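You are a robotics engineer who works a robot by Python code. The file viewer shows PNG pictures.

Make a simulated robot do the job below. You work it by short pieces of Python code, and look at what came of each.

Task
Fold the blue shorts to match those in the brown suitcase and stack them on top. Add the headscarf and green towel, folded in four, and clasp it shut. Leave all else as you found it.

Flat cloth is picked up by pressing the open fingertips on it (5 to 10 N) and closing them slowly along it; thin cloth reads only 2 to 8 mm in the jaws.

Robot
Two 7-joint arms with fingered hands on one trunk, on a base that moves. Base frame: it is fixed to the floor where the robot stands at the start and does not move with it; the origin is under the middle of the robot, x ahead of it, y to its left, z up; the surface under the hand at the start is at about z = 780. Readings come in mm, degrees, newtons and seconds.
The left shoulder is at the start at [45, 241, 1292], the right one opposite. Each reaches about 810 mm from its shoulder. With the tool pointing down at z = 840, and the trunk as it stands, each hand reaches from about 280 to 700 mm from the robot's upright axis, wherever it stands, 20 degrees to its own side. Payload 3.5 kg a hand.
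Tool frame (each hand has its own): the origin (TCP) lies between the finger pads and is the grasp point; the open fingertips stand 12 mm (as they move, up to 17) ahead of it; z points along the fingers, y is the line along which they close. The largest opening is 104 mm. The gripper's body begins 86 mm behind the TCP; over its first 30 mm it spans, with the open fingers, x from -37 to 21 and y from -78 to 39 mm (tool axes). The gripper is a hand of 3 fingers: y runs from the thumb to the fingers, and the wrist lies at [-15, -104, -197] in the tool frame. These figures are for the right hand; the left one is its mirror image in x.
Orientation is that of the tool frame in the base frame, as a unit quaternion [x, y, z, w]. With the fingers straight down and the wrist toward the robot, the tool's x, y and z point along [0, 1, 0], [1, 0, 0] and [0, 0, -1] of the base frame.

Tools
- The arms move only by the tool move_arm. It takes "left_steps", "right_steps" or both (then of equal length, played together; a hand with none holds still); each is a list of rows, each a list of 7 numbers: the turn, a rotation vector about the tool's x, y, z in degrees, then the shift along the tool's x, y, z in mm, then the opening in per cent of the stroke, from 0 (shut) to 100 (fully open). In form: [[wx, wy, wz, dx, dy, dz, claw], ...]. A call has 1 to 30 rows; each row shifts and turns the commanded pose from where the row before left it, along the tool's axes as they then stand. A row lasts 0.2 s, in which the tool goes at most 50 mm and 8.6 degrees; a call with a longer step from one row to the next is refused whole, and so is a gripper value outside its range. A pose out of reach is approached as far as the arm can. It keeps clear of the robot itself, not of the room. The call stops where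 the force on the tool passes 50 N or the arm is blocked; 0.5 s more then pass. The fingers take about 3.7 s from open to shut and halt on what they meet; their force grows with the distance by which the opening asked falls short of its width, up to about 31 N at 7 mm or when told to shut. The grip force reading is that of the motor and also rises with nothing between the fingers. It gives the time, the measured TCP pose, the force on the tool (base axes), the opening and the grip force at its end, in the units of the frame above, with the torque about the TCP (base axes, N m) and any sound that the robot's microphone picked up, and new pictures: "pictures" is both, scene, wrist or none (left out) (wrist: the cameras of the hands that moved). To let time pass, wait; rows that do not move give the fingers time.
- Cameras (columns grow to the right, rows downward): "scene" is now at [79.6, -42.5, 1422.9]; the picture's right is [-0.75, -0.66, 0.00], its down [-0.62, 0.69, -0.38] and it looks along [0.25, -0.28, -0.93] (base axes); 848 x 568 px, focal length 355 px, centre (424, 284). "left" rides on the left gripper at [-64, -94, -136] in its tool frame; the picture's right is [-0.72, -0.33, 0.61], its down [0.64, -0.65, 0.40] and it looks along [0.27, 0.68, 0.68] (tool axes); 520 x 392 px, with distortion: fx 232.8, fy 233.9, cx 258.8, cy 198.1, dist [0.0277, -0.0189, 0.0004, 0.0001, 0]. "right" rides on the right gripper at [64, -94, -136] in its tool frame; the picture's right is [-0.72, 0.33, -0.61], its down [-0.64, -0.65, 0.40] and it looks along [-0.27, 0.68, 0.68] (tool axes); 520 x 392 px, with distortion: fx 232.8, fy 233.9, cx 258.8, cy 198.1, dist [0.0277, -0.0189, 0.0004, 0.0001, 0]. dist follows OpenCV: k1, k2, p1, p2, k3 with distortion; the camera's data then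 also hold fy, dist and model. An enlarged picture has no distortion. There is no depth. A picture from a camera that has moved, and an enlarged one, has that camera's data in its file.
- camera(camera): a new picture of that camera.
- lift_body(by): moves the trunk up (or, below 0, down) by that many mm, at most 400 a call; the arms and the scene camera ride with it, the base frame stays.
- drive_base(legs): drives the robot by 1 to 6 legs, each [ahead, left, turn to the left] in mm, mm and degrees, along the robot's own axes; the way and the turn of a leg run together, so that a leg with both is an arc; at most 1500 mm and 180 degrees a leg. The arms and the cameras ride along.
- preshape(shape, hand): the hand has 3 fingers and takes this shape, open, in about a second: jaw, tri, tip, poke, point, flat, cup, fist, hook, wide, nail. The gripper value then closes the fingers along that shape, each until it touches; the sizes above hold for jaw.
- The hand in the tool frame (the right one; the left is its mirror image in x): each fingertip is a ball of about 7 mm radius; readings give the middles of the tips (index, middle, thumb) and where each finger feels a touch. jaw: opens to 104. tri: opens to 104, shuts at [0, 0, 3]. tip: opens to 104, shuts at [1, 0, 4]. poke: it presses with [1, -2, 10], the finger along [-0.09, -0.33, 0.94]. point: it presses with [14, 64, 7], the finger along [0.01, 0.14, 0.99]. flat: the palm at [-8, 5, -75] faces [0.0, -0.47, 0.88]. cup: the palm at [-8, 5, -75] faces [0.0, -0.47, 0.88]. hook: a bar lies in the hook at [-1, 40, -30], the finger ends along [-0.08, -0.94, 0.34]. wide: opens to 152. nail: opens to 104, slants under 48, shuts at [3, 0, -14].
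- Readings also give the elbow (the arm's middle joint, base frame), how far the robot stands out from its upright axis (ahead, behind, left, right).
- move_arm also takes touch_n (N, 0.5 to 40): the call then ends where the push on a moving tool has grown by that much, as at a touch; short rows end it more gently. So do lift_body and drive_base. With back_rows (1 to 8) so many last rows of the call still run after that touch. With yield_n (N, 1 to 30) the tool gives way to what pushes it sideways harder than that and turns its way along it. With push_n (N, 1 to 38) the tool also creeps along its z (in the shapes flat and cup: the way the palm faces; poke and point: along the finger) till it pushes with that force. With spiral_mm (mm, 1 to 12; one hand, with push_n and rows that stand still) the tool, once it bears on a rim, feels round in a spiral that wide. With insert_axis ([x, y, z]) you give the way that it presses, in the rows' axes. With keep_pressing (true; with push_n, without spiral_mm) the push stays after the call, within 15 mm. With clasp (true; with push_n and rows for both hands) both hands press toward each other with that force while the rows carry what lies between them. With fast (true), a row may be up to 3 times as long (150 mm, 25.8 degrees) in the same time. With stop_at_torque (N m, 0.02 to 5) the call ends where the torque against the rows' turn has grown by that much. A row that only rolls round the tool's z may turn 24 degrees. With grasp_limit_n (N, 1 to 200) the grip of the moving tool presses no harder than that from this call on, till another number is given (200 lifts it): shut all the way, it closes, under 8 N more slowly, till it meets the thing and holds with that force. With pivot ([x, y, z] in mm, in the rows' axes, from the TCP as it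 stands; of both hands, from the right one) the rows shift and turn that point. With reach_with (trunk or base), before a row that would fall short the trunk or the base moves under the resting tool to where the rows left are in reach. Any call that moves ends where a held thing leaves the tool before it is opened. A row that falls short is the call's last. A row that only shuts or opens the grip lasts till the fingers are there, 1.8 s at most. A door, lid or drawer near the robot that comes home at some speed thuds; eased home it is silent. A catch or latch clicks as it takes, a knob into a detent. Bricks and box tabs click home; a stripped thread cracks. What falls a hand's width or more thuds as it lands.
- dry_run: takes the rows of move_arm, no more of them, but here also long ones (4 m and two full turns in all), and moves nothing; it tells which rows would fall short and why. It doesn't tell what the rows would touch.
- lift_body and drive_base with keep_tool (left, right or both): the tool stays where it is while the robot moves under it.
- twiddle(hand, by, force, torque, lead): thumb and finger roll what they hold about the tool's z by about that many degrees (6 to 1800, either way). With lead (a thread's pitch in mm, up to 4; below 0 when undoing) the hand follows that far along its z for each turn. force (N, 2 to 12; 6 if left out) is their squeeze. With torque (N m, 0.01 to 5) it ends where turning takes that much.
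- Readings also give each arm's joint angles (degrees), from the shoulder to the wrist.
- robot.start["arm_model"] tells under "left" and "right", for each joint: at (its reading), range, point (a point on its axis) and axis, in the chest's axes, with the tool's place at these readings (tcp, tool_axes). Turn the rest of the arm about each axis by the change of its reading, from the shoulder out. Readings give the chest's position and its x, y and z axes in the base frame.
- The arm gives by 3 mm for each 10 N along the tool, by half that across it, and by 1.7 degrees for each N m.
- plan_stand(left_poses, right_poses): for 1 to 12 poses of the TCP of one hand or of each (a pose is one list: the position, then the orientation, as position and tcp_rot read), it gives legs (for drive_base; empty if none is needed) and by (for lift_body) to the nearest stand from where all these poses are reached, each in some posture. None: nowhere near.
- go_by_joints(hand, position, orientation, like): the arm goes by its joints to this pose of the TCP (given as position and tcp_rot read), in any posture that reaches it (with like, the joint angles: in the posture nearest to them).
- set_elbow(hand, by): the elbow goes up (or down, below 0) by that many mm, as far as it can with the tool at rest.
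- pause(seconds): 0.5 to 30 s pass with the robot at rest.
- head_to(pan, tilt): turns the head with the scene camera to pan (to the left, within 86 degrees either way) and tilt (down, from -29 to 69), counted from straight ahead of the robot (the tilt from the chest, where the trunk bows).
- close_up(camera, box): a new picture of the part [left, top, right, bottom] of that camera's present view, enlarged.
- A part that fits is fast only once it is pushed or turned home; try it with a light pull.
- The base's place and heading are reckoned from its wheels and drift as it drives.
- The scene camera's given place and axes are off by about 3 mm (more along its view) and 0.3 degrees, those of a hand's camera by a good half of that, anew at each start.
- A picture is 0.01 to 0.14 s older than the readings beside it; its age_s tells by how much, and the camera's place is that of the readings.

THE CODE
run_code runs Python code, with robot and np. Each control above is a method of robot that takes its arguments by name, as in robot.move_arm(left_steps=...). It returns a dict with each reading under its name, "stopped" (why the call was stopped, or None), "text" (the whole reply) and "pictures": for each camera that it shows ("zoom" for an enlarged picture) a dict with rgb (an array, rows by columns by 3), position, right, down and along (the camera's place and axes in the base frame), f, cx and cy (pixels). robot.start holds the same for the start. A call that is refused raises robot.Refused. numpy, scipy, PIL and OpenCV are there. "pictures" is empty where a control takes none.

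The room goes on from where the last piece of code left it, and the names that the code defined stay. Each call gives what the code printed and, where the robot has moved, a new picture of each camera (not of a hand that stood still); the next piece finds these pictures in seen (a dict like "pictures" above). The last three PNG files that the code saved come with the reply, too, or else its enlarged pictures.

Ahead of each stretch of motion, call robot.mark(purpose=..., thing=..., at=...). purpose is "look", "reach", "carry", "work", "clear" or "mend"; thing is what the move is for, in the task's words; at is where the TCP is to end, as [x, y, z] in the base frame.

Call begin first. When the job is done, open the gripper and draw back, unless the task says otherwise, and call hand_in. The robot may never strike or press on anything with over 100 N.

Request:
begin()

```text
The code runs in /workdir/runs/start0.
t: 0.0
left_position: [472.0, -28.6, 1131.2]
left_tcp_rot: [0.707, 0.707, -0.001, 0.001]
left_ft_force: [0.0, 0.0, 0.0]
left_ft_torque: [0.0, 0.0, 0.0]
left_opening: 103.8
left_grip_force: 0.1
left_shape: jaw
left_fingertips: [[-6.2, 57.7, 2.5], [11.1, 59.2, 3.9], [0.4, -58.7, 2.1]]
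left_joint angles: [93.9, 9.8, -83.1, 101.3, 54.1, -96.4, 87.2]
left_elbow: [347.0, 264.0, 1295.0]
right_position: [312.0, -343.6, 957.0]
right_tcp_rot: [0.707, 0.707, 0.0, 0.0]
right_ft_force: [0.0, 0.0, 0.0]
right_ft_torque: [0.0, 0.0, 0.0]
right_opening: 103.5
right_grip_force: 0.1
right_shape: jaw
right_fingertips: [[6.5, 57.7, 3.1], [-11.5, 58.2, 3.2], [0.6, -59.4, 2.2]]
right_joint angles: [-29.1, 42.8, 18.1, 142.1, 32.6, -72.2, 24.6]
right_elbow: [-50.0, -452.0, 1096.0]
trunk travel left (down, up): [-387.0, 367.0]
robot x, y, heading: [1.9, -0.8, 0.0]
stands out: [550.0, 240.0, 320.0, 530.0]
chest position: [24.6, -0.0, 1292.9]
chest axes: [[0.9977, 0.0, -0.0684], [0.0, 1.0, 0.0], [0.0684, 0.0, 0.9977]]
head pan, tilt: [-48.4, 68.0]
at 0 s; pictures: scene, right, left
```

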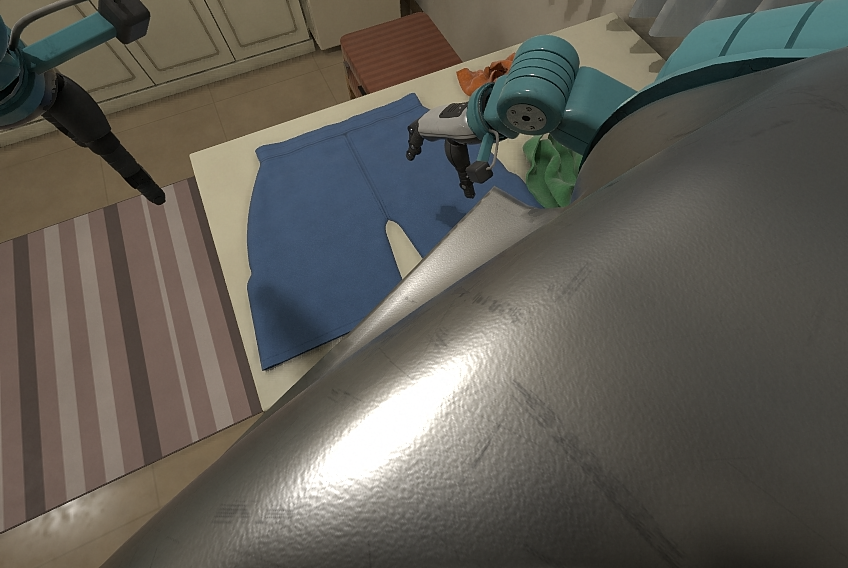

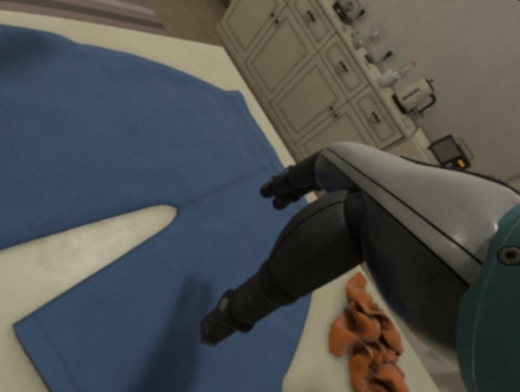

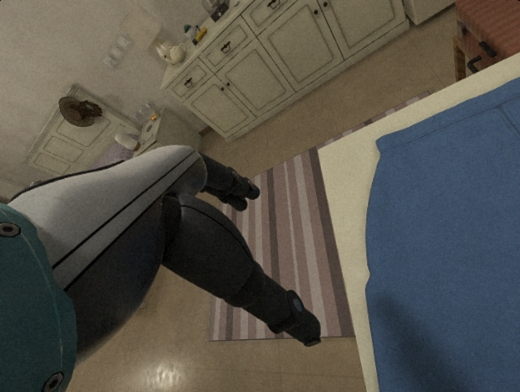

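```python
import numpy as np, cv2
from PIL import Image
print({k:(v if k not in('pictures','arm_model','text') else '...') for k,v in robot.start.items()})
print(robot.start['arm_model'])
for k,p in robot.start['pictures'].items():
    print(k,{a:b for a,b in p.items() if a!='rgb'})
robot.mark(purpose="look",thing="brown suitcase",at=[312,-344,957])
r=robot.head_to(pan=-45,tilt=35)
print(r['text'])
```

```text
{'stopped': None, 'text': '...', 't': 0.0, 'left_position': [472.0, -28.6, 1131.2], 'left_tcp_rot': [0.707, 0.707, -0.001, 0.001], 'left_ft_force': [0.0, 0.0, 0.0], 'left_ft_torque': [0.0, 0.0, 0.0], 'left_opening': 103.8, 'left_grip_force': 0.1, 'left_shape': 'jaw', 'left_fingertips': [[-6.2, 57.7, 2.5], [11.1, 59.2, 3.9], [0.4, -58.7, 2.1]], 'left_joint angles': [93.9, 9.8, -83.1, 101.3, 54.1, -96.4, 87.2], 'left_elbow': [347.0, 264.0, 1295.0], 'right_position': [312.0, -343.6, 957.0], 'right_tcp_rot': [0.707, 0.707, 0.0, 0.0], 'right_ft_force': [0.0, 0.0, 0.0], 'right_ft_torque': [0.0, 0.0, 0.0], 'right_opening': 103.5, 'right_grip_force': 0.1, 'right_shape': 'jaw', 'right_fingertips': [[6.5, 57.7, 3.1], [-11.5, 58.2, 3.2], [0.6, -59.4, 2.2]], 'right_joint angles': [-29.1, 42.8, 18.1, 142.1, 32.6, -72.2, 24.6], 'right_elbow': [-50.0, -452.0, 1096.0], 'trunk travel left (down, up)': [-387.0, 367.0], 'robot x, y, heading': [1.9, -0.8, 0.0], 'stands out': [550.0, 240.0, 320.0, 530.0], 'chest position': [24.6, -0.0, 1292.9], 'chest axes': [[0.9977, 0.0, -0.0684], [0.0, 1.0, 0.0], [0.0684, 0.0, 0.9977]], 'head pan, tilt': [-48.4, 68.0], 'pictures': '...', 'arm_model': '...'}
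{'left': {'at': [93.87, 9.8, -83.05, 101.34, 54.06, -96.38, 87.23], 'range': [[-66.0, 170.0], [-23.0, 147.0], [-147.0, 147.0], [2.0, 144.0], [-164.0, 164.0], [-115.0, 115.0], [-172.0, 172.0]], 'point': [[20.0, 173.5, 0.0], [20.0, 240.5, 0.0], [109.0, 255.9, 6.0], [321.1, 263.7, 23.9], [346.5, 174.6, 36.9], [339.7, -13.3, 58.9], [375.7, -13.4, 17.3]], 'axis': [[0.0, -1.0, 0.0], [-0.0675, 0.0, 0.9977], [-0.9832, -0.1701, -0.0665], [0.0875, -0.1192, -0.989], [0.0362, 0.9925, -0.1164], [-0.7546, -0.0492, -0.6544], [-0.6552, 0.0005, 0.7555]], 'slides': [False, False, False, False, False, False, False], 'tcp': [457.4, -28.6, -130.7], 'tool_axes': [[-0.0004, 1.0, -0.001], [0.9976, 0.0004, 0.0686], [0.0686, -0.001, -0.9976]]}, 'right': {'at': [-29.05, 42.78, 18.06, 142.07, 32.63, -72.18, 24.55], 'range': [[-66.0, 170.0], [-23.0, 147.0], [-147.0, 147.0], [2.0, 144.0], [-164.0, 164.0], [-115.0, 115.0], [-172.0, 172.0]], 'point': [[20.0, -173.5, 0.0], [20.0, -240.5, 0.0], [-12.2, -302.0, -58.1], [-60.7, -451.9, -201.5], [30.3, -433.8, -189.2], [192.2, -358.9, -125.7], [228.2, -358.8, -167.3]], 'axis': [[0.0, -1.0, 0.0], [-0.8742, 0.0, 0.4856], [-0.3564, -0.6792, -0.6416], [0.0425, -0.6978, 0.715], [0.8549, 0.3958, 0.3355], [0.3146, -0.9096, 0.2715], [0.6544, 0.0007, -0.7561]], 'slides': [False, False, False, False, False, False, False], 'tcp': [309.7, -343.6, -315.4], 'tool_axes': [[-0.0004, 1.0, 0.0005], [0.9977, 0.0004, 0.0676], [0.0676, 0.0006, -0.9977]]}}
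scene {'position': array([  79.6,  -42.5, 1422.9]), 'right': array([-0.7473, -0.6645,  0.    ]), 'down': array([-0.616 ,  0.6927, -0.375 ]), 'along': array([ 0.2492, -0.2802, -0.927 ]), 'f': 355.3, 'cx': 424.0, 'cy': 284.0, 'age_s': 0.047}
right {'position': array([ 216.9, -279. , 1093.4]), 'right': array([ 0.3268, -0.7191,  0.6133]), 'down': array([-0.6523, -0.6412, -0.4042]), 'along': array([ 0.6839, -0.2679, -0.6786]), 'f': 232.8, 'cx': 258.8, 'cy': 198.1, 'fy': 233.9, 'dist': array([ 0.0277, -0.0189,  0.0004,  0.0001,  0.    ]), 'model': 'radial', 'age_s': 0.047}
left {'position': array([ 377.1,  -93. , 1267.1]), 'right': array([-0.3251, -0.7203, -0.6128]), 'down': array([-0.6529,  0.6397, -0.4056]), 'along': array([ 0.6842,  0.2682, -0.6782]), 'f': 232.8, 'cx': 258.8, 'cy': 198.1, 'fy': 233.9, 'dist': array([ 0.0277, -0.0189,  0.0004,  0.0001,  0.    ]), 'model': 'radial', 'age_s': 0.042}
t: 1.4
left_position: [472.0, -28.6, 1131.2]
left_tcp_rot: [0.707, 0.707, -0.001, 0.001]
left_ft_force: [0.1, -0.1, 0.1]
left_ft_torque: [0.01, 0.02, 0.01]
left_opening: 103.8
left_grip_force: 0.0
left_shape: jaw
left_fingertips: [[-6.2, 57.7, 2.5], [11.1, 59.2, 3.9], [0.4, -58.7, 2.1]]
left_joint angles: [93.9, 9.8, -83.1, 101.3, 54.1, -96.4, 87.2]
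left_elbow: [347.0, 264.0, 1295.0]
right_position: [312.0, -343.6, 957.0]
right_tcp_rot: [0.707, 0.707, -0.001, -0.001]
right_ft_force: [0.1, 0.0, -0.1]
right_ft_torque: [0.0, 0.01, 0.0]
right_opening: 103.5
right_grip_force: 0.1
right_shape: jaw
right_fingertips: [[6.5, 57.7, 3.1], [-11.5, 58.2, 3.2], [0.6, -59.4, 2.2]]
right_joint angles: [-29.1, 42.8, 18.1, 142.1, 32.6, -72.2, 24.6]
right_elbow: [-50.0, -452.0, 1096.0]
trunk travel left (down, up): [-387.0, 367.0]
robot x, y, heading: [1.9, -0.8, 0.0]
stands out: [550.0, 240.0, 320.0, 530.0]
chest position: [24.6, -0.0, 1292.9]
chest axes: [[0.9977, 0.0, -0.0684], [0.0, 1.0, 0.0], [0.0684, 0.0, 0.9977]]
head pan, tilt: [-45.0, 35.0]
at 1 s; pictures: scene
```

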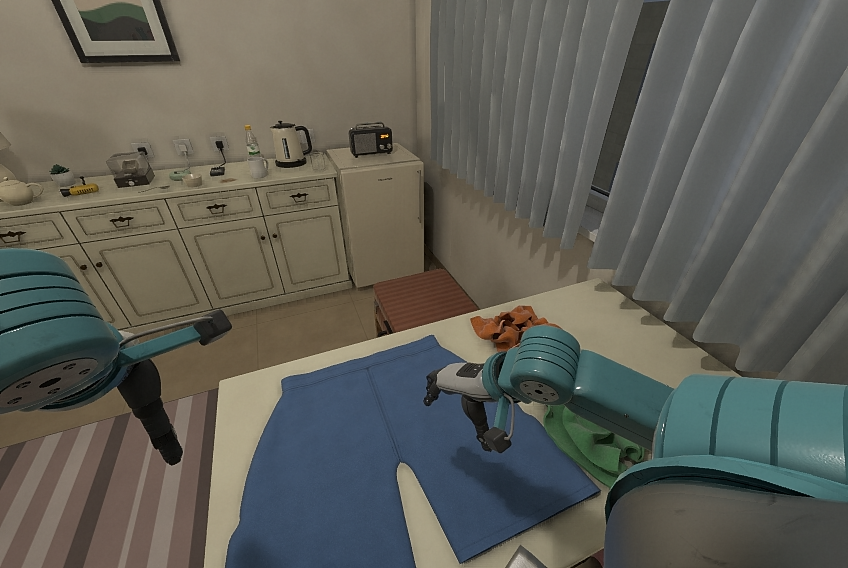

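```python
S={}
S['s1']=r['pictures']['scene']
r=robot.head_to(pan=50,tilt=30)
S['s2']=r['pictures']['scene']
print({a:b for a,b in S['s1'].items() if a!='rgb'})
print({a:b for a,b in S['s2'].items() if a!='rgb'})
```

```text
{'position': array([ 104. ,  -62.3, 1465.9]), 'right': array([-0.7076, -0.7066,  0.    ]), 'down': array([-0.405 ,  0.4056, -0.8194]), 'along': array([ 0.579 , -0.5798, -0.5732]), 'f': 355.3, 'cx': 424.0, 'cy': 284.0, 'age_s': 0.03}
{'position': array([  99.8,   69.4, 1473.8]), 'right': array([ 0.7669, -0.6418,  0.    ]), 'down': array([-0.3202, -0.3826, -0.8666]), 'along': array([ 0.5562,  0.6646, -0.4989]), 'f': 355.3, 'cx': 424.0, 'cy': 284.0, 'age_s': 0.044}
at 3 s; pictures: scene
```

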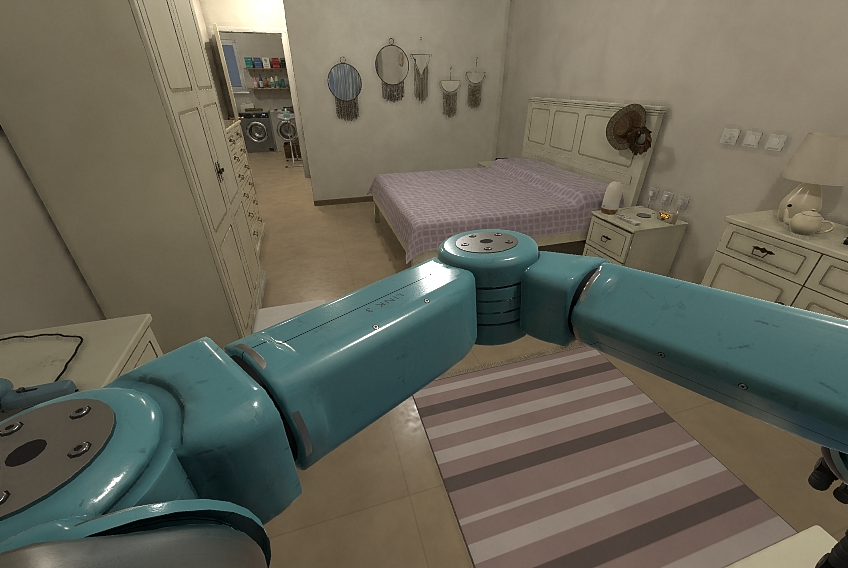

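```python
r=robot.head_to(pan=-86,tilt=40)
S['s3']=r['pictures']['scene']
print({a:b for a,b in S['s3'].items() if a!='rgb'})
```

```text
{'position': array([  47.7,  -84.7, 1458.2]), 'right': array([-0.9976, -0.0697,  0.    ]), 'down': array([-0.0449,  0.6423, -0.7652]), 'along': array([ 0.0534, -0.7633, -0.6438]), 'f': 355.3, 'cx': 424.0, 'cy': 284.0, 'age_s': 0.03}
at 6 s; pictures: scene
```

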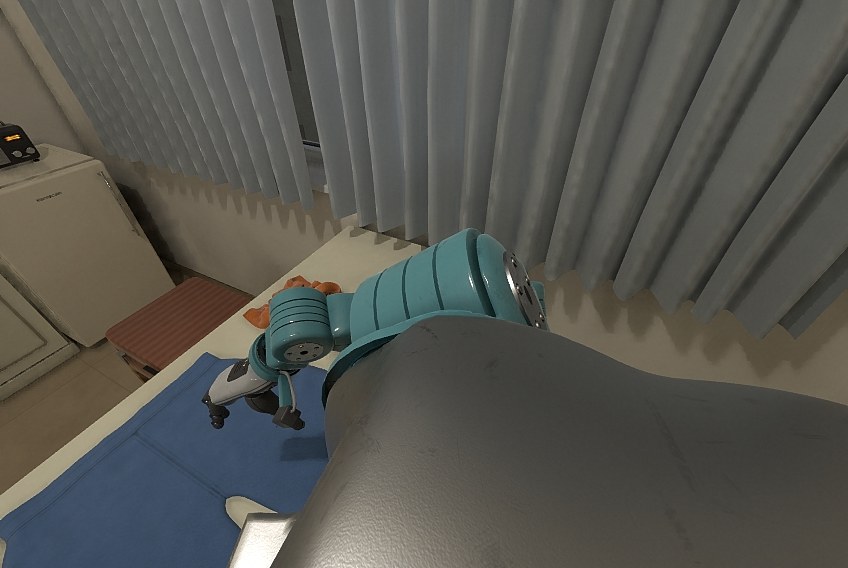

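```python
z=robot.close_up(camera='scene',box=[80,260,280,400])
print(z.keys())
z2=robot.close_up(camera='left',box=[420,0,520,110])
z3=robot.close_up(camera='right',box=[200,0,520,240])
```

```text
dict_keys(['stopped', 'text', '4.06 times; it has an f, cx and cy of its own', 'pictures'])
at 6 s; pictures: 008_zoom.png, 009_zoom.png, 010_zoom.png
```

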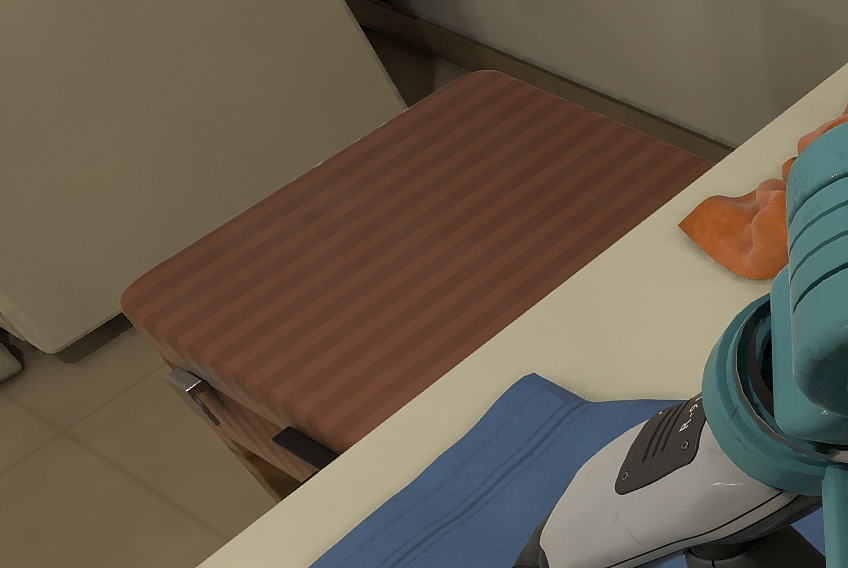

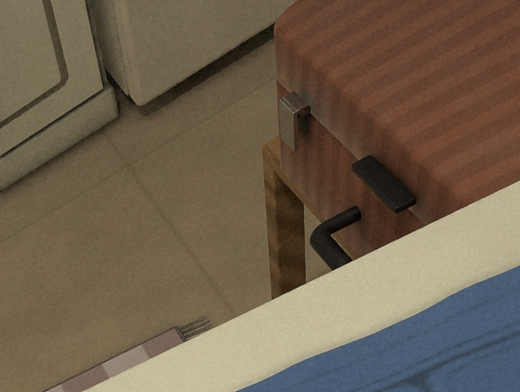

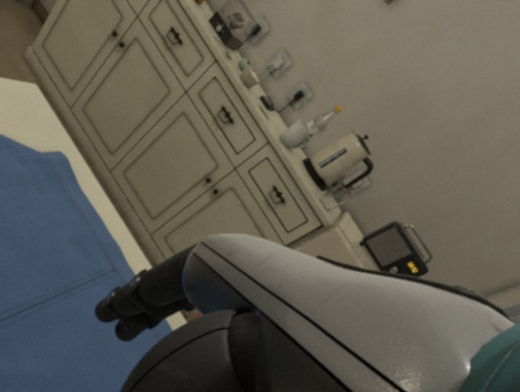

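```python
from scipy.spatial.transform import Rotation as Rot
np.set_printoptions(precision=1,suppress=True,linewidth=160)
def ray(p,u,v):
    if 'dist' in p and p.get('dist') is not None:
        K=np.array([[p['f'],0,p['cx']],[0,p.get('fy',p['f']),p['cy']],[0,0,1]])
        x,y=cv2.undistortPoints(np.array([[[u,v]]],float),K,np.array(p['dist'],float))[0,0]
    else:
        x,y=(u-p['cx'])/p['f'],(v-p['cy'])/p.get('fy',p['f'])
    d=np.array(p['along'])+x*np.array(p['right'])+y*np.array(p['down'])
    return np.array(p['position'],float),d/np.linalg.norm(d)
def onz(p,u,v,z=780):
    o,d=ray(p,u,v); return o+d*(z-o[2])/d[2]
def proj(p,P):
    P=np.atleast_2d(np.array(P,float))-np.array(p['position'])
    X=P@np.array(p['right']);Y=P@np.array(p['down']);Z=P@np.array(p['along'])
    x=X/Z;y=Y/Z
    if 'dist' in p and p.get('dist') is not None:
        k1,k2,p1,p2,k3=p['dist'];r2=x*x+y*y
        f=1+k1*r2+k2*r2*r2+k3*r2**3
        x,y=x*f+2*p1*x*y+p2*(r2+2*x*x),y*f+p1*(r2+2*y*y)+2*p2*x*y
    return np.stack([p['cx']+p['f']*x,p['cy']+p.get('fy',p['f'])*y],1),Z
def tri(*obs):
    A=np.zeros((3,3));b=np.zeros(3);rs=[]
    for p,u,v in obs:
        o,d=ray(p,u,v);M=np.eye(3)-np.outer(d,d);A+=M;b+=M@o;rs.append((o,M))
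    P=np.linalg.solve(A,b)
    return P,[round(float(np.linalg.norm(M@(P-o))),1) for o,M in rs]
S['s0']=robot.start['pictures']['scene'];S['l0']=robot.start['pictures']['left'];S['r0']=robot.start['pictures']['right']
s0,s1,s3=S['s0'],S['s1'],S['s3']
print('table corners',onz(s0,190,154),onz(s0,264,412),onz(s0,614,14),onz(s1,220,380),onz(s1,597,280))
print('tri corner',tri((s0,190,154),(s1,220,380),(S['l0'],318,149)))
print('shorts',[onz(s0,*q) for q in[(256,150),(415,93),(262,370),(389,219)]],[onz(s1,*q) for q in [(281,379),(434,335),(401,462),(460,562),(600,490)]])
print('orange',onz(s1,510,325),'green',onz(s1,590,445))
zs=z['pictures']['zoom'];zl=z2['pictures']['zoom']
print('latch',tri((zs,180,377),(zl,292,100)))
print('tab',tri((zs,273,438),(zl,352,166)),tri((zs,290,427),(zl,369,155)))
print('fridge corner',tri((zs,52,352),(zl,140,104)))
print('sideboard', onz(s1,350,290,0),onz(s1,130,335,0), onz(s1,425,270,0))
```

```text
table corners [ 866.6 -120.7  780. ] [299.8 120.1 780. ] [  397.7 -1206.    780. ] [ 860. -118.  780.] [  394.7 -1191.4   780. ]
tri corner (array([ 828.9, -118.4,  809.4]), [1.8, 2.9, 4.2])
shorts [array([ 762.9, -228.5,  780. ]), array([ 610.7, -605.9,  780. ]), array([358.1,  77.8, 780. ]), array([ 405.8, -298.2,  780. ])] [array([ 758.1, -224.2,  780. ]), array([ 601.4, -599.9,  780. ]), array([ 398.2, -293. ,  780. ]), array([ 211.6, -251. ,  780. ]), array([  99.9, -516.8,  780. ])]
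orange [ 474.8 -785.5  780. ] green [ 151.1 -589.6  780. ]
latch (array([1080.9, -750.5,  547.4]), [0.0, 0.0])
tab (array([ 967.5, -699.4,  546.4]), [0.5, 0.5]) (array([ 965. , -712.9,  544.3]), [0.7, 0.7])
fridge corner (array([ 1755. , -1093.9,   113.2]), [0.9, 0.9])
sideboard [ 1900.8 -1125.5     0. ] [2451.7   71.6    0. ] [ 1711.  -1682.3     0. ]
at 6 s; pictures: none, as the robot has not moved
```

```python
s2=S['s2']
th=np.radians(-23.2)
Uax=np.array([np.cos(th),np.sin(th),0]);Vax=np.array([-np.sin(th),np.cos(th),0])
def uv(P):
    P=np.array(P,float);return np.array([P@Uax,P@Vax,P[2]])
def xyz(u,v,z): return u*Uax+v*Vax+np.array([0,0,z])
for n,(p,a,b,zz) in {'tc1':(s0,190,154,780),'tc2':(s0,264,412,780),'tc3':(s0,614,14,780),'dresser corner':(s2,150,315,780),'dresser c2':(s2,160,355,650),'wardrobe base':(s2,255,335,0),'rug':(s2,413,385,0),'rug2':(s2,595,347,0),'bed':(s2,410,272,0),'night':(s2,590,265,0),'sideb':(s1,350,290,0),'sideb2':(s1,130,335,0),'fridge':(s1,355,290,0),'table s2':(s2,820,526,780)}.items():
    print(n,uv(onz(p,a,b,zz)))
print(uv([1080.9, -750.5,  547.4]),uv([967.5, -699.4,  546.4]))
for zz in (580,600):
  print([uv(onz(zs,a,b,zz)) for a,b in [(122,298),(490,68),(715,162),(345,450)]])
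# top-down rectified view helper
def topview(p,z,u0,u1,v0,v1,s=1.0):
    # image up=+U, left=+V
    us=np.arange(u1,u0,-1/s);vs=np.arange(v1,v0,-1/s)
    UU,VV=np.meshgrid(us,vs,indexing='ij')
    P=UU[...,None]*Uax+VV[...,None]*Vax+np.array([0,0,z])
    q,Z=proj(p,P.reshape(-1,3));q[Z<1]=-10
    q=q.reshape(len(us),len(vs),2).astype(np.float32)
    return cv2.remap(np.ascontiguousarray(p['rgb']),q[...,0],q[...,1],cv2.INTER_CUBIC)
def grid(im,u0,u1,v0,v1,s,step=100):
    im=im.copy();ov=im.copy()
    for u in np.arange(np.ceil(u0/step)*step,u1+1,step):
        y=int(round((u1-u)*s));cv2.line(ov,(0,y),(im.shape[1],y),(255,255,255),1)
    for v in np.arange(np.ceil(v0/step)*step,v1+1,step):
        x=int(round((v1-v)*s));cv2.line(ov,(x,0),(x,im.shape[0]),(255,255,255),1)
    im=cv2.addWeighted(im,0.75,ov,0.25,0)
    for u in np.arange(np.ceil(u0/step)*step,u1+1,step):
        y=int(round((u1-u)*s));cv2.putText(im,str(int(u)),(2,y-2),0,0.4,(255,255,0),1)
    for v in np.arange(np.ceil(v0/step)*step,v1+1,step):
        x=int(round((v1-v)*s));cv2.putText(im,str(int(v)),(x+2,12),0,0.4,(255,255,0),1)
    return im
def tv(p,z,box,s=1.0,name=None,step=100):
    im=grid(topview(p,z,*box,s),*box,s,step)
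    if name: Image.fromarray(im).save(name)
    return im
box=(150,950,-1000,300)
a=[tv(p,780,box,0.6) for p in (s0,s1,S['l0'],S['r0'])]
Image.fromarray(np.vstack([np.hstack(a[:2]),np.hstack(a[2:])])).save('top.png')
```

```text
tc1 [844.  230.5 780. ]
tc2 [228.3 228.5 780. ]
tc3 [ 840.7 -951.8  780. ]
dresser corner [-541.5 1323.1  780. ]
dresser c2 [-537.3 1265.5  650. ]
wardrobe base [-471.8 2227.1    0. ]
rug [ 418.3 1493.5    0. ]
rug2 [1611.2 1473.4    0. ]
bed [ 743.9 2793.9    0. ]
night [2358.8 2451.3    0. ]
sideb [2190.5 -285.7    0. ]
sideb2 [2225.3 1031.7    0. ]
fridge [2177.4 -318.3    0. ]
table s2 [840.9 220.2 780. ]
[1289.1 -264.   547.4] [1164.8 -261.7  546.4]
[array([1371.8, -282.9,  580. ]), array([1371.6, -617.2,  580. ]), array([1071.6, -620.2,  580. ]), array([1067.8, -272.1,  580. ])]
[array([1342.3, -277.8,  600. ]), array([1342.1, -604.5,  600. ]), array([1049. , -607.4,  600. ]), array([1045.3, -267.2,  600. ])]
at 6 s; pictures: top.png
```

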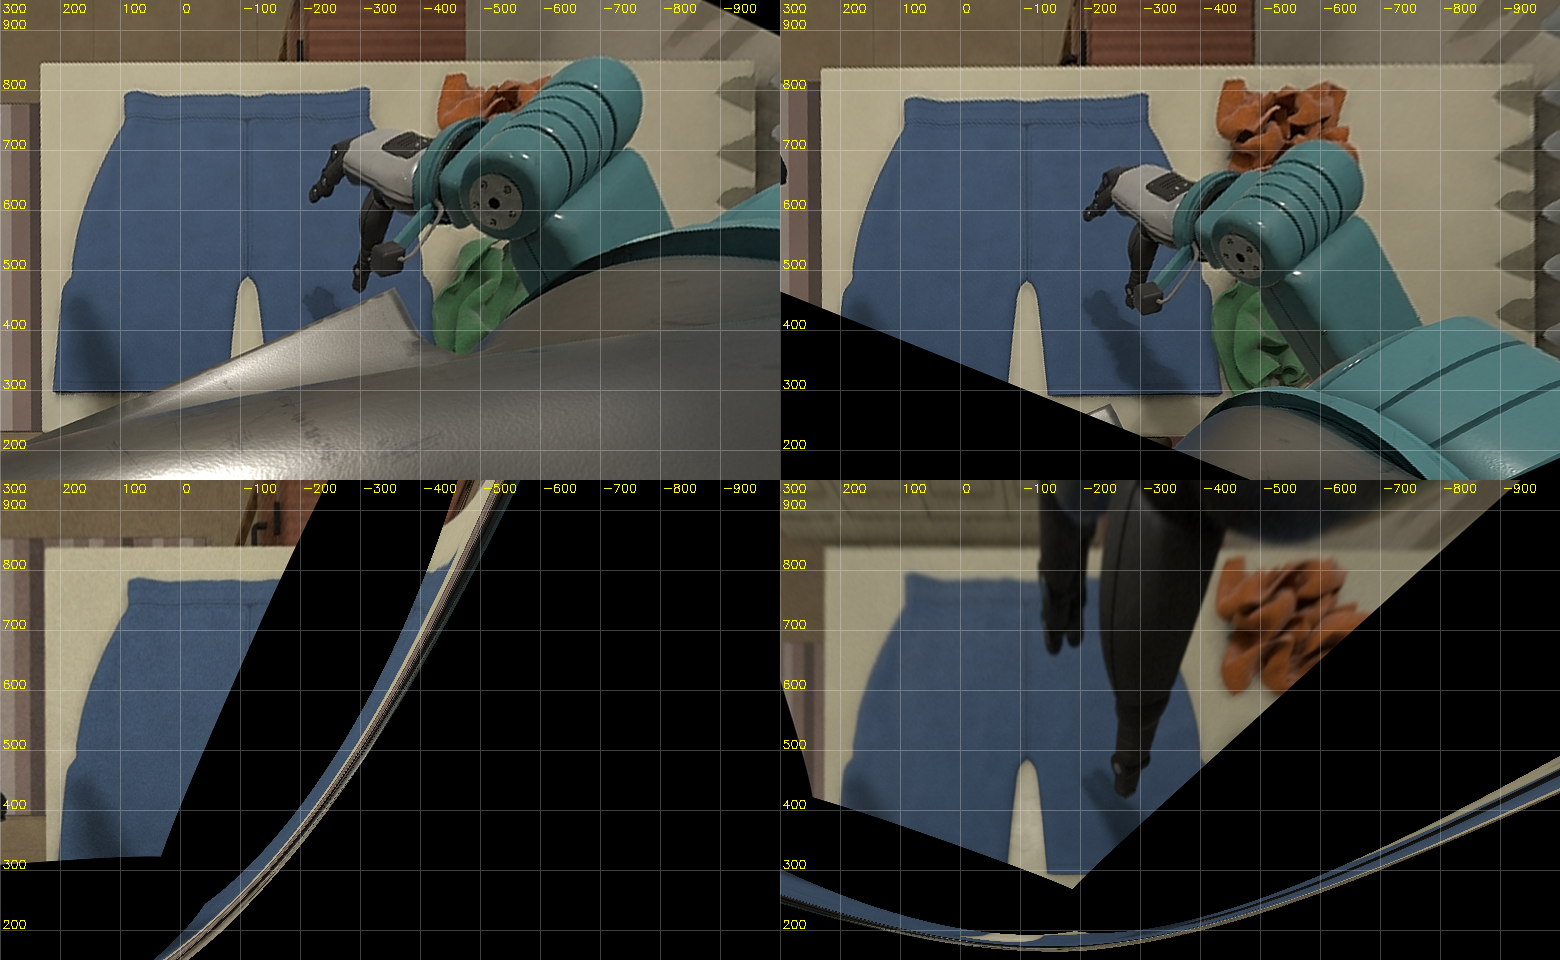

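```python
robot.mark(purpose="look",thing="floor on the way to the suitcase",at=[312,-344,957])
r=robot.head_to(pan=15,tilt=69)
S['s4']=r['pictures']['scene']
d=robot.dry_run(right_steps=[[0,0,0,0,100,0,100],[0,0,0,0,100,100,100],[0,0,0,0,500,0,100]])
print(d)
```

```text
{'stopped': None, 'text': 'right hand would fall short: row 3 (row 3: the arm is stretched; short by 344.0 mm and 0.0 degrees; no clear posture reaches the last pose from here; it does with the base 300.0 mm ahead and 0.0 to the left and the trunk moved by -150.0; with reach_with the robot looks for a place from which the rows are in reach)\nright fingertips at the last pose, as now bent (base frame): [[1070.0, -337.0, 853.0], [1071.0, -354.0, 852.0], [953.0, -343.0, 854.0]]', 'right hand would fall short': 'row 3 (row 3: the arm is stretched; short by 344.0 mm and 0.0 degrees; no clear posture reaches the last pose from here; it does with the base 300.0 mm ahead and 0.0 to the left and the trunk moved by -150.0; with reach_with the robot looks for a place from which the rows are in reach)', 'right fingertips at the last pose, as now bent (base frame)': [[1070.0, -337.0, 853.0], [1071.0, -354.0, 852.0], [953.0, -343.0, 854.0]], 'pictures': {}}
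at 8 s; pictures: scene
```

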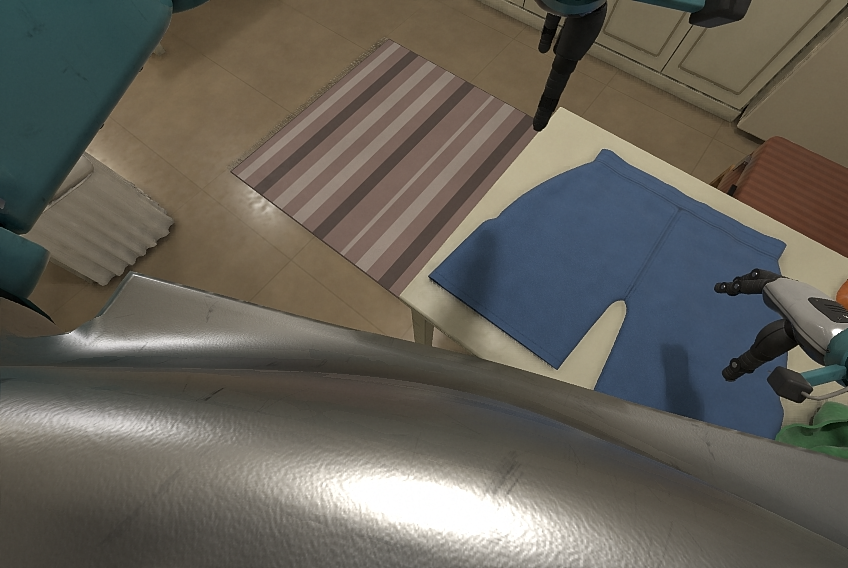

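```python
s4=S['s4']
for zz in (0,200,400,450):
    print(zz,[uv(onz(s4,a,b,zz)) for a,b in [(88,152),(175,228),(103,285),(30,240)]],[uv(onz(s2,a,b,zz)) for a,b in [(258,310),(325,301)]])
print(uv(onz(s4,400,295)),uv(onz(s4,562,106)))
z=robot.close_up(camera='scene',box=[0,120,260,300])
z=robot.close_up(camera='scene',box=[340,260,520,380])
tv(s4,0,(-700,2400,-500,2500),0.3,'floor.png',step=250)
```

```text
0 [array([  33.8, 2157. ,    0. ]), array([  29.1, 1457.6,    0. ]), array([-337.6, 1472.1,    0. ]), array([-413.9, 1921.4,    0. ])] [array([-482.2, 2539.2,    0. ]), array([  -1.9, 2523.1,    0. ])]
200 [array([  40.6, 1860.9,  200. ]), array([  36.6, 1259.8,  200. ]), array([-278.5, 1272.2,  200. ]), array([-344.1, 1658.3,  200. ])] [array([-408. , 2208.6,  200. ]), array([   7.1, 2194.7,  200. ])]
400 [array([  47.5, 1564.7,  400. ]), array([  44.1, 1062. ,  400. ]), array([-219.4, 1072.4,  400. ]), array([-274.3, 1395.3,  400. ])] [array([-333.9, 1878. ,  400. ]), array([  16.1, 1866.3,  400. ])]
450 [array([  49.2, 1490.7,  450. ]), array([  46. , 1012.5,  450. ]), array([-204.7, 1022.4,  450. ]), array([-256.9, 1329.5,  450. ])] [array([-315.3, 1795.4,  450. ]), array([  18.3, 1784.2,  450. ])]
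[232.3 227.3 780. ] [845.2 227.9 780. ]
at 8 s; pictures: floor.png
```

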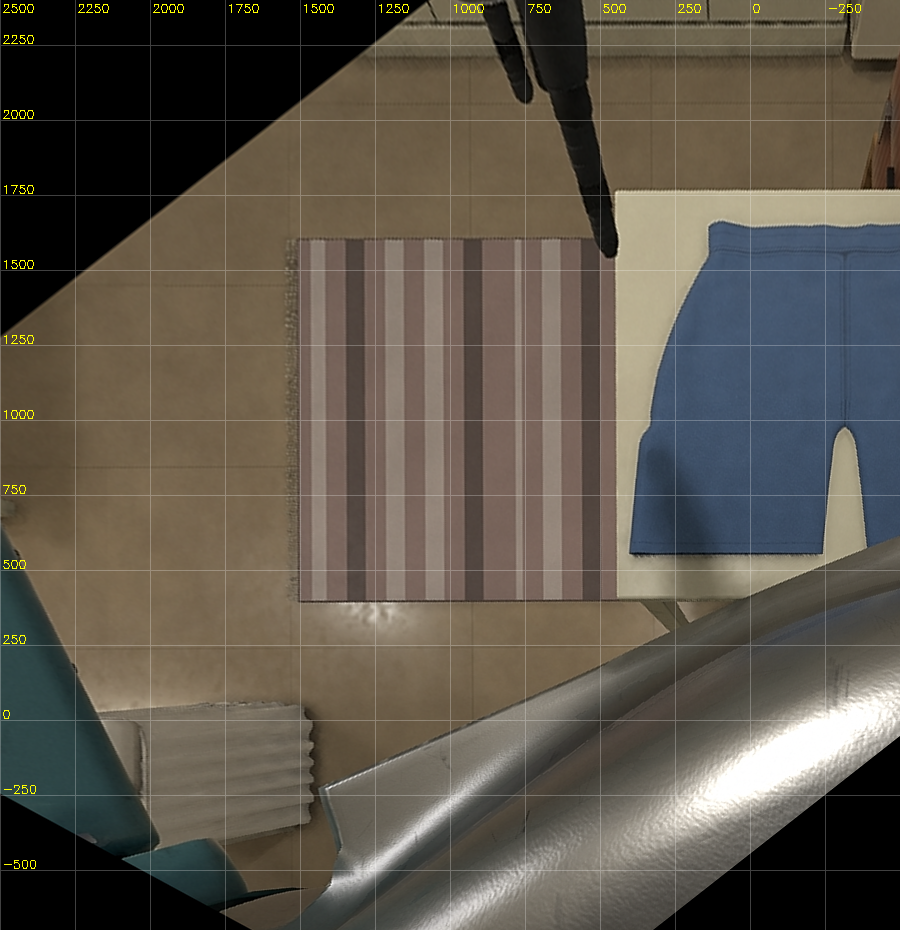

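```python
TH=-23.2
def base_pose(r): return np.array(r['robot x, y, heading'],float)
def leg_to(p0,p1):
    # p=(x,y,heading deg) base frame; returns twist leg
    h=np.radians(p0[2]);w=np.radians(p1[2]-p0[2])
    d=np.array([[np.cos(h),np.sin(h)],[-np.sin(h),np.cos(h)]])@(np.array(p1[:2])-np.array(p0[:2]))
    if abs(w)>1e-6:
        A=np.array([[np.sin(w),-(1-np.cos(w))],[1-np.cos(w),np.sin(w)]])/w
        d=np.linalg.solve(A,d)
    return [float(d[0]),float(d[1]),float(np.degrees(w))]
def stand(u,v,hd): # hd relative to U
    P=xyz(u,v,0);return np.array([P[0],P[1],hd+TH])
def show_base(r):
    b=base_pose(r);print('base uv',uv([b[0],b[1],0])[:2],'hd',round(b[2]-TH,1),'stopped',r['stopped'])
last=r
p0=base_pose(r)
way=[stand(-70,420,23.2),stand(560,790,-30)]
legs=[];p=p0
for q in way: legs.append(leg_to(p,q));p=q
print(legs)
robot.mark(purpose="reach",thing="brown suitcase",at=list(xyz(1000,100,957)))
r=robot.drive_base(legs=legs)
show_base(r);print(r['text'][:300]);last=r
S['s5']=r['pictures']['scene']
```

```text
[[99.21612828033304, 414.412776158565, 0.0], [629.3118200366574, 421.69778155743325, -53.2]]
base uv [580.2 801.4] hd -30.8 stopped None
t: 14.7
left_position: [1100.4, 109.5, 1131.5]
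left_tcp_rot: [0.951, 0.309, 0.0, 0.0]
left_ft_force: [-0.1, 0.4, -0.5]
left_ft_torque: [-0.1, -0.02, -0.04]
left_opening: 103.8
left_grip_force: 0.0
left_shape: jaw
left_fingertips: [[-6.2, 57.7, 2.5], [11.1, 59.2, 3.9], [0.4, -58.7, 2.1]]
left_joint a
at 15 s; pictures: scene, right, left
```

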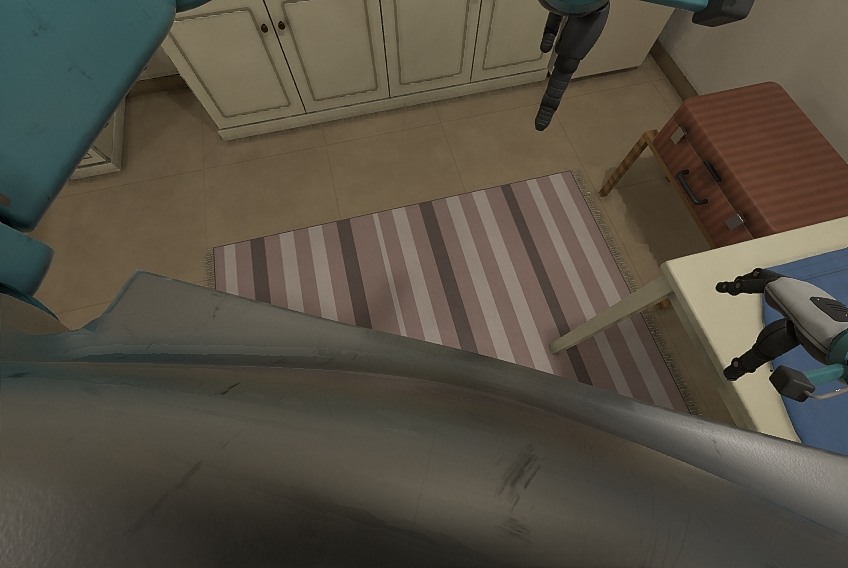

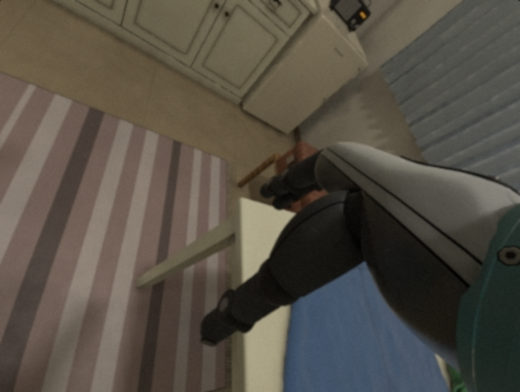

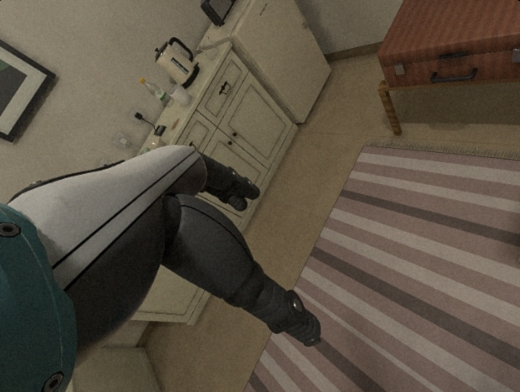

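```python
S['l5']=seen['left']
za=robot.close_up(camera='scene',box=[630,70,848,260])['pictures']['zoom']
zb=robot.close_up(camera='scene',box=[660,115,770,240])['pictures']['zoom']
zc=robot.close_up(camera='left',box=[370,0,520,113])['pictures']['zoom']
s5=S['s5']
print(uv(onz(s5,664,263)))
```

```text
[820.3 225.4 780. ]
at 15 s; pictures: 018_zoom.png, 019_zoom.png, 020_zoom.png
```

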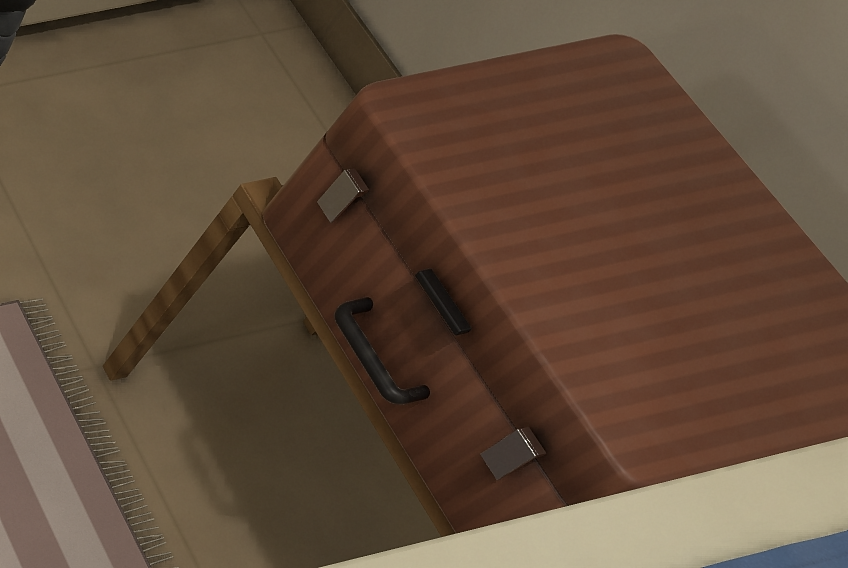

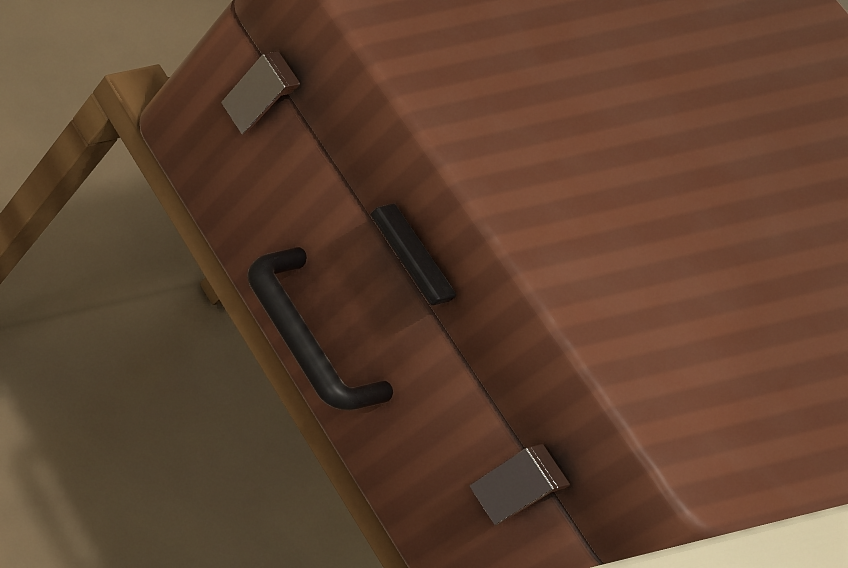

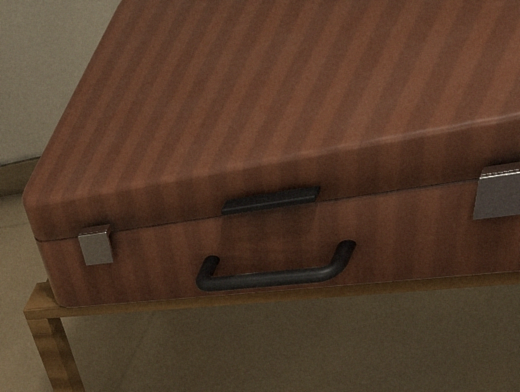

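```python
def T(*o):
    P,e=tri(*o);return uv(P),e
print('L latch bl',T((zb,221,101),(zc,86,265)),'br',T((zb,243,134),(zc,113,262)))
print('L latch tl',T((zb,264,55),(zc,78,234)),'tr',T((zb,286,89),(zc,107,232)))
print('R latch bl',T((zb,471,486),(zc,474,220)),'tl',T((zb,526,448),(zc,480,174)))
print('tab l',T((zb,372,213),(zc,222,211)),'tab r',T((zb,435,303),(zc,316,199)))
print('rack corner',T((zb,106,77),(zc,24,313)))
print('seam left',T((zb,233,8),(zc,36,238)))
print('handle roots',T((zb,298,258),(zc,212,261)),T((zb,385,391),(zc,348,246)))
print('rack foot',uv(onz(za,115,378,0)), 'rug',uv(onz(s5,571,171,0)),uv(onz(s5,213,248,0)))
AM=robot.start['arm_model']
def fk(side,q):
    m=AM[side];pts=[np.array(p,float) for p in m['point']];ax=[np.array(a,float)/np.linalg.norm(a) for a in m['axis']]
    R=np.eye(3);t=np.zeros(3);out=[];axs=[]
    for i in range(7):
        out.append(R@pts[i]+t);axs.append(R@ax[i])
        Ri=Rot.from_rotvec(ax[i]*np.radians(q[i]-m['at'][i])).as_matrix()
        t=t+R@(pts[i]-Ri@pts[i]);R=R@Ri
    tcp=R@np.array(m['tcp'])+t
    Rt=R@np.array(m['tool_axes']).T
    return tcp,Rt,np.array(out),np.array(axs)
for s in('left','right'):
    print(s,fk(s,[0]*7)[0],fk(s,[0]*7)[2],fk(s,[0]*7)[1].round(2))
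print(last['text'])
```

```text
L latch bl (array([1279.6, -242.2,  517.8]), [0.4, 0.4]) br (array([1255.5, -252.7,  507.3]), [1.0, 1.0])
L latch tl (array([1293.7, -269. ,  539.5]), [0.2, 0.2]) tr (array([1254. , -252.6,  551.5]), [0.9, 0.9])
R latch bl (array([ 963.3, -270.4,  482.9]), [1.8, 1.8]) tl (array([ 966.5, -282.5,  520. ]), [0.0, 0.0])
tab l (array([1156.5, -280.2,  528.1]), [0.0, 0.0]) tab r (array([1074.8, -266.9,  537.7]), [1.3, 1.3])
rack corner (array([1365.2, -235.6,  458.3]), [0.4, 0.4])
seam left (array([1381.5, -335.7,  483.5]), [0.5, 0.5])
handle roots (array([1167.7, -273.1,  470. ]), [1.3, 1.3]) (array([1051.9, -274.3,  466.5]), [1.7, 1.7])
rack foot [1396.5 -325.3    0. ] rug [1574.1 -241.8    0. ] [1622.9 1473.9    0. ]
left [ -15.3  225.3 -800.3] [[  20.   173.5    0. ]
 [  20.   240.5    0. ]
 [  20.   240.5  -90.5]
 [  48.7  240.5 -301.6]
 [  20.   240.5 -390.6]
 [  19.9  240.5 -579.9]
 [  20.   240.5 -634.9]] [[ 0.   0.8 -0.6]
 [ 1.  -0.  -0. ]
 [-0.  -0.6 -0.8]]
right [ -15.3 -225.4 -800.4] [[  20.  -173.5    0. ]
 [  20.  -240.5    0. ]
 [  20.1 -240.5  -90.5]
 [  48.7 -240.5 -301.6]
 [  20.  -240.6 -390.7]
 [  19.9 -240.6 -580.1]
 [  20.  -240.5 -635.1]] [[ 0.   0.8 -0.6]
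 [ 1.  -0.   0. ]
 [ 0.  -0.6 -0.8]]
t: 14.7
left_position: [1100.4, 109.5, 1131.5]
left_tcp_rot: [0.951, 0.309, 0.0, 0.0]
left_ft_force: [-0.1, 0.4, -0.5]
left_ft_torque: [-0.1, -0.02, -0.04]
left_opening: 103.8
left_grip_force: 0.0
left_shape: jaw
left_fingertips: [[-6.2, 57.7, 2.5], [11.1, 59.2, 3.9], [0.4, -58.7, 2.1]]
left_joint angles: [93.9, 9.8, -83.0, 101.3, 54.1, -96.4, 87.2]
left_elbow: [1264.0, 383.0, 1295.0]
right_position: [751.7, 53.7, 957.1]
right_tcp_rot: [0.951, 0.309, 0.0, 0.0]
right_ft_force: [0.1, 0.1, 0.2]
right_ft_torque: [0.01, 0.02, -0.02]
right_opening: 103.5
right_grip_force: 0.0
right_shape: jaw
right_fingertips: [[6.5, 57.7, 3.1], [-11.5, 58.2, 3.2], [0.6, -59.4, 2.2]]
right_joint angles: [-29.0, 42.8, 18.1, 142.1, 32.6, -72.2, 24.6]
right_elbow: [452.0, 283.0, 1096.0]
trunk travel left (down, up): [-387.0, 367.0]
robot x, y, heading: [849.0, 508.0, -54.0]
stands out: [550.0, 240.0, 320.0, 530.0]
chest position: [860.5, 488.2, 1293.0]
chest axes: [[0.5865, -0.8071, -0.068], [0.809, 0.5879, 0.0004], [0.0396, -0.0553, 0.9977]]
head pan, tilt: [15.0, 68.8]
cut short: leg 2
at 15 s; pictures: none, as the robot has not moved
```

```python
def drive(*way,**kw):
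    global last
    p=base_pose(last);legs=[]
    for q in way:
        q=stand(*q);q[2]=p[2]+((q[2]-p[2]+180)%360-180);legs.append(leg_to(p,q));p=q
    r=robot.drive_base(legs=legs,**kw);last=r;show_base(r)
    if 'cut short' in r: print('cut short',r['cut short'])
    return r
r=drive((1260,260,-90))
r=robot.head_to(pan=-14,tilt=58);last=r
S['s6']=r['pictures']['scene'];s6=S['s6']
```

```text
base uv [1277.4  252.5] hd -89.5 stopped None
cut short leg 1
at 21 s; pictures: scene, right, left
```

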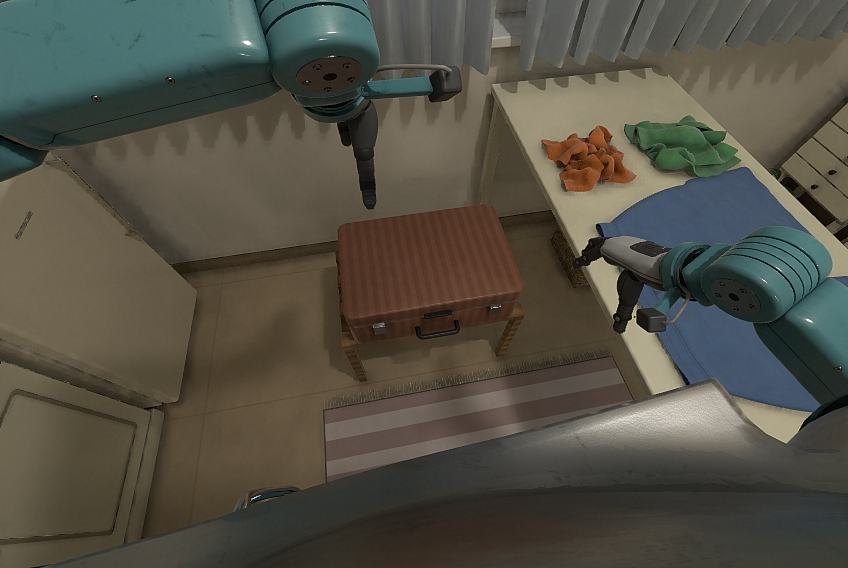

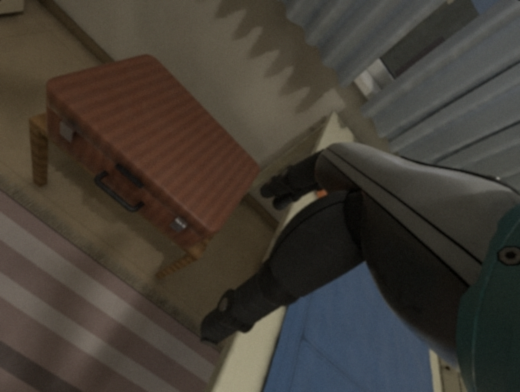

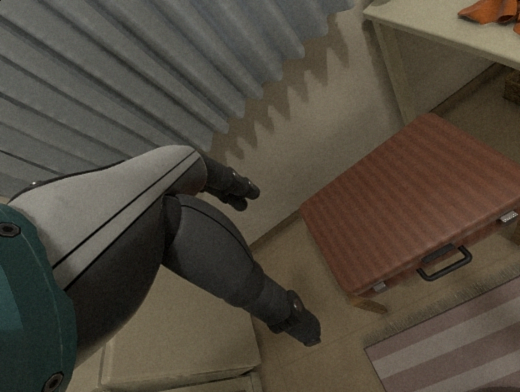

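```python
def cu(cam,box):
    return robot.close_up(camera=cam,box=[int(b) for b in box])['pictures']['zoom']
def save(name,*ps,cols=None):
    ims=[p['rgb'] if isinstance(p,dict) else p for p in ps]
    cols=cols or len(ims)
    H=max(i.shape[0] for i in ims);W=max(i.shape[1] for i in ims)
    rows=(len(ims)+cols-1)//cols
    out=np.zeros((H*rows,W*cols,3),np.uint8)
    for k,i in enumerate(ims): out[(k//cols)*H:(k//cols)*H+i.shape[0],(k%cols)*W:(k%cols)*W+i.shape[1]]=i
    Image.fromarray(out).save(name)
S['r6']=seen['right'];S['l6']=seen['left']
za=cu('scene',[360,270,520,377]);zb=cu('right',[50,110,200,250]);zc=cu('scene',[520,100,760,220])
print(last['text'])
```

```text
t: 21.3
left_position: [1064.0, -695.6, 1131.2]
left_tcp_rot: [0.981, -0.195, -0.001, 0.0]
left_ft_force: [0.3, 0.2, 0.0]
left_ft_torque: [-0.04, 0.04, -0.03]
left_opening: 103.8
left_grip_force: 0.0
left_shape: jaw
left_fingertips: [[-6.2, 57.7, 2.5], [11.1, 59.2, 3.9], [0.4, -58.7, 2.1]]
left_joint angles: [93.9, 9.8, -83.1, 101.3, 54.1, -96.4, 87.2]
left_elbow: [1382.0, -692.0, 1295.0]
right_position: [834.2, -427.2, 957.0]
right_tcp_rot: [0.981, -0.195, 0.0, -0.001]
right_ft_force: [-0.1, 0.0, 0.1]
right_ft_torque: [0.01, -0.02, 0.01]
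right_opening: 103.5
right_grip_force: 0.1
right_shape: jaw
right_fingertips: [[6.5, 57.7, 3.1], [-11.5, 58.2, 3.2], [0.6, -59.4, 2.2]]
right_joint angles: [-29.1, 42.8, 18.1, 142.1, 32.6, -72.2, 24.6]
right_elbow: [873.0, -52.0, 1096.0]
trunk travel left (down, up): [-387.0, 367.0]
robot x, y, heading: [1273.7, -271.4, -112.7]
stands out: [550.0, 240.0, 320.0, 530.0]
chest position: [1261.6, -293.2, 1292.9]
chest axes: [[-0.3818, -0.9217, -0.0684], [0.9239, -0.3827, 0.0], [-0.0262, -0.0632, 0.9977]]
head pan, tilt: [-14.0, 58.1]
at 21 s; pictures: 024_zoom.png, 025_zoom.png, 026_zoom.png
```

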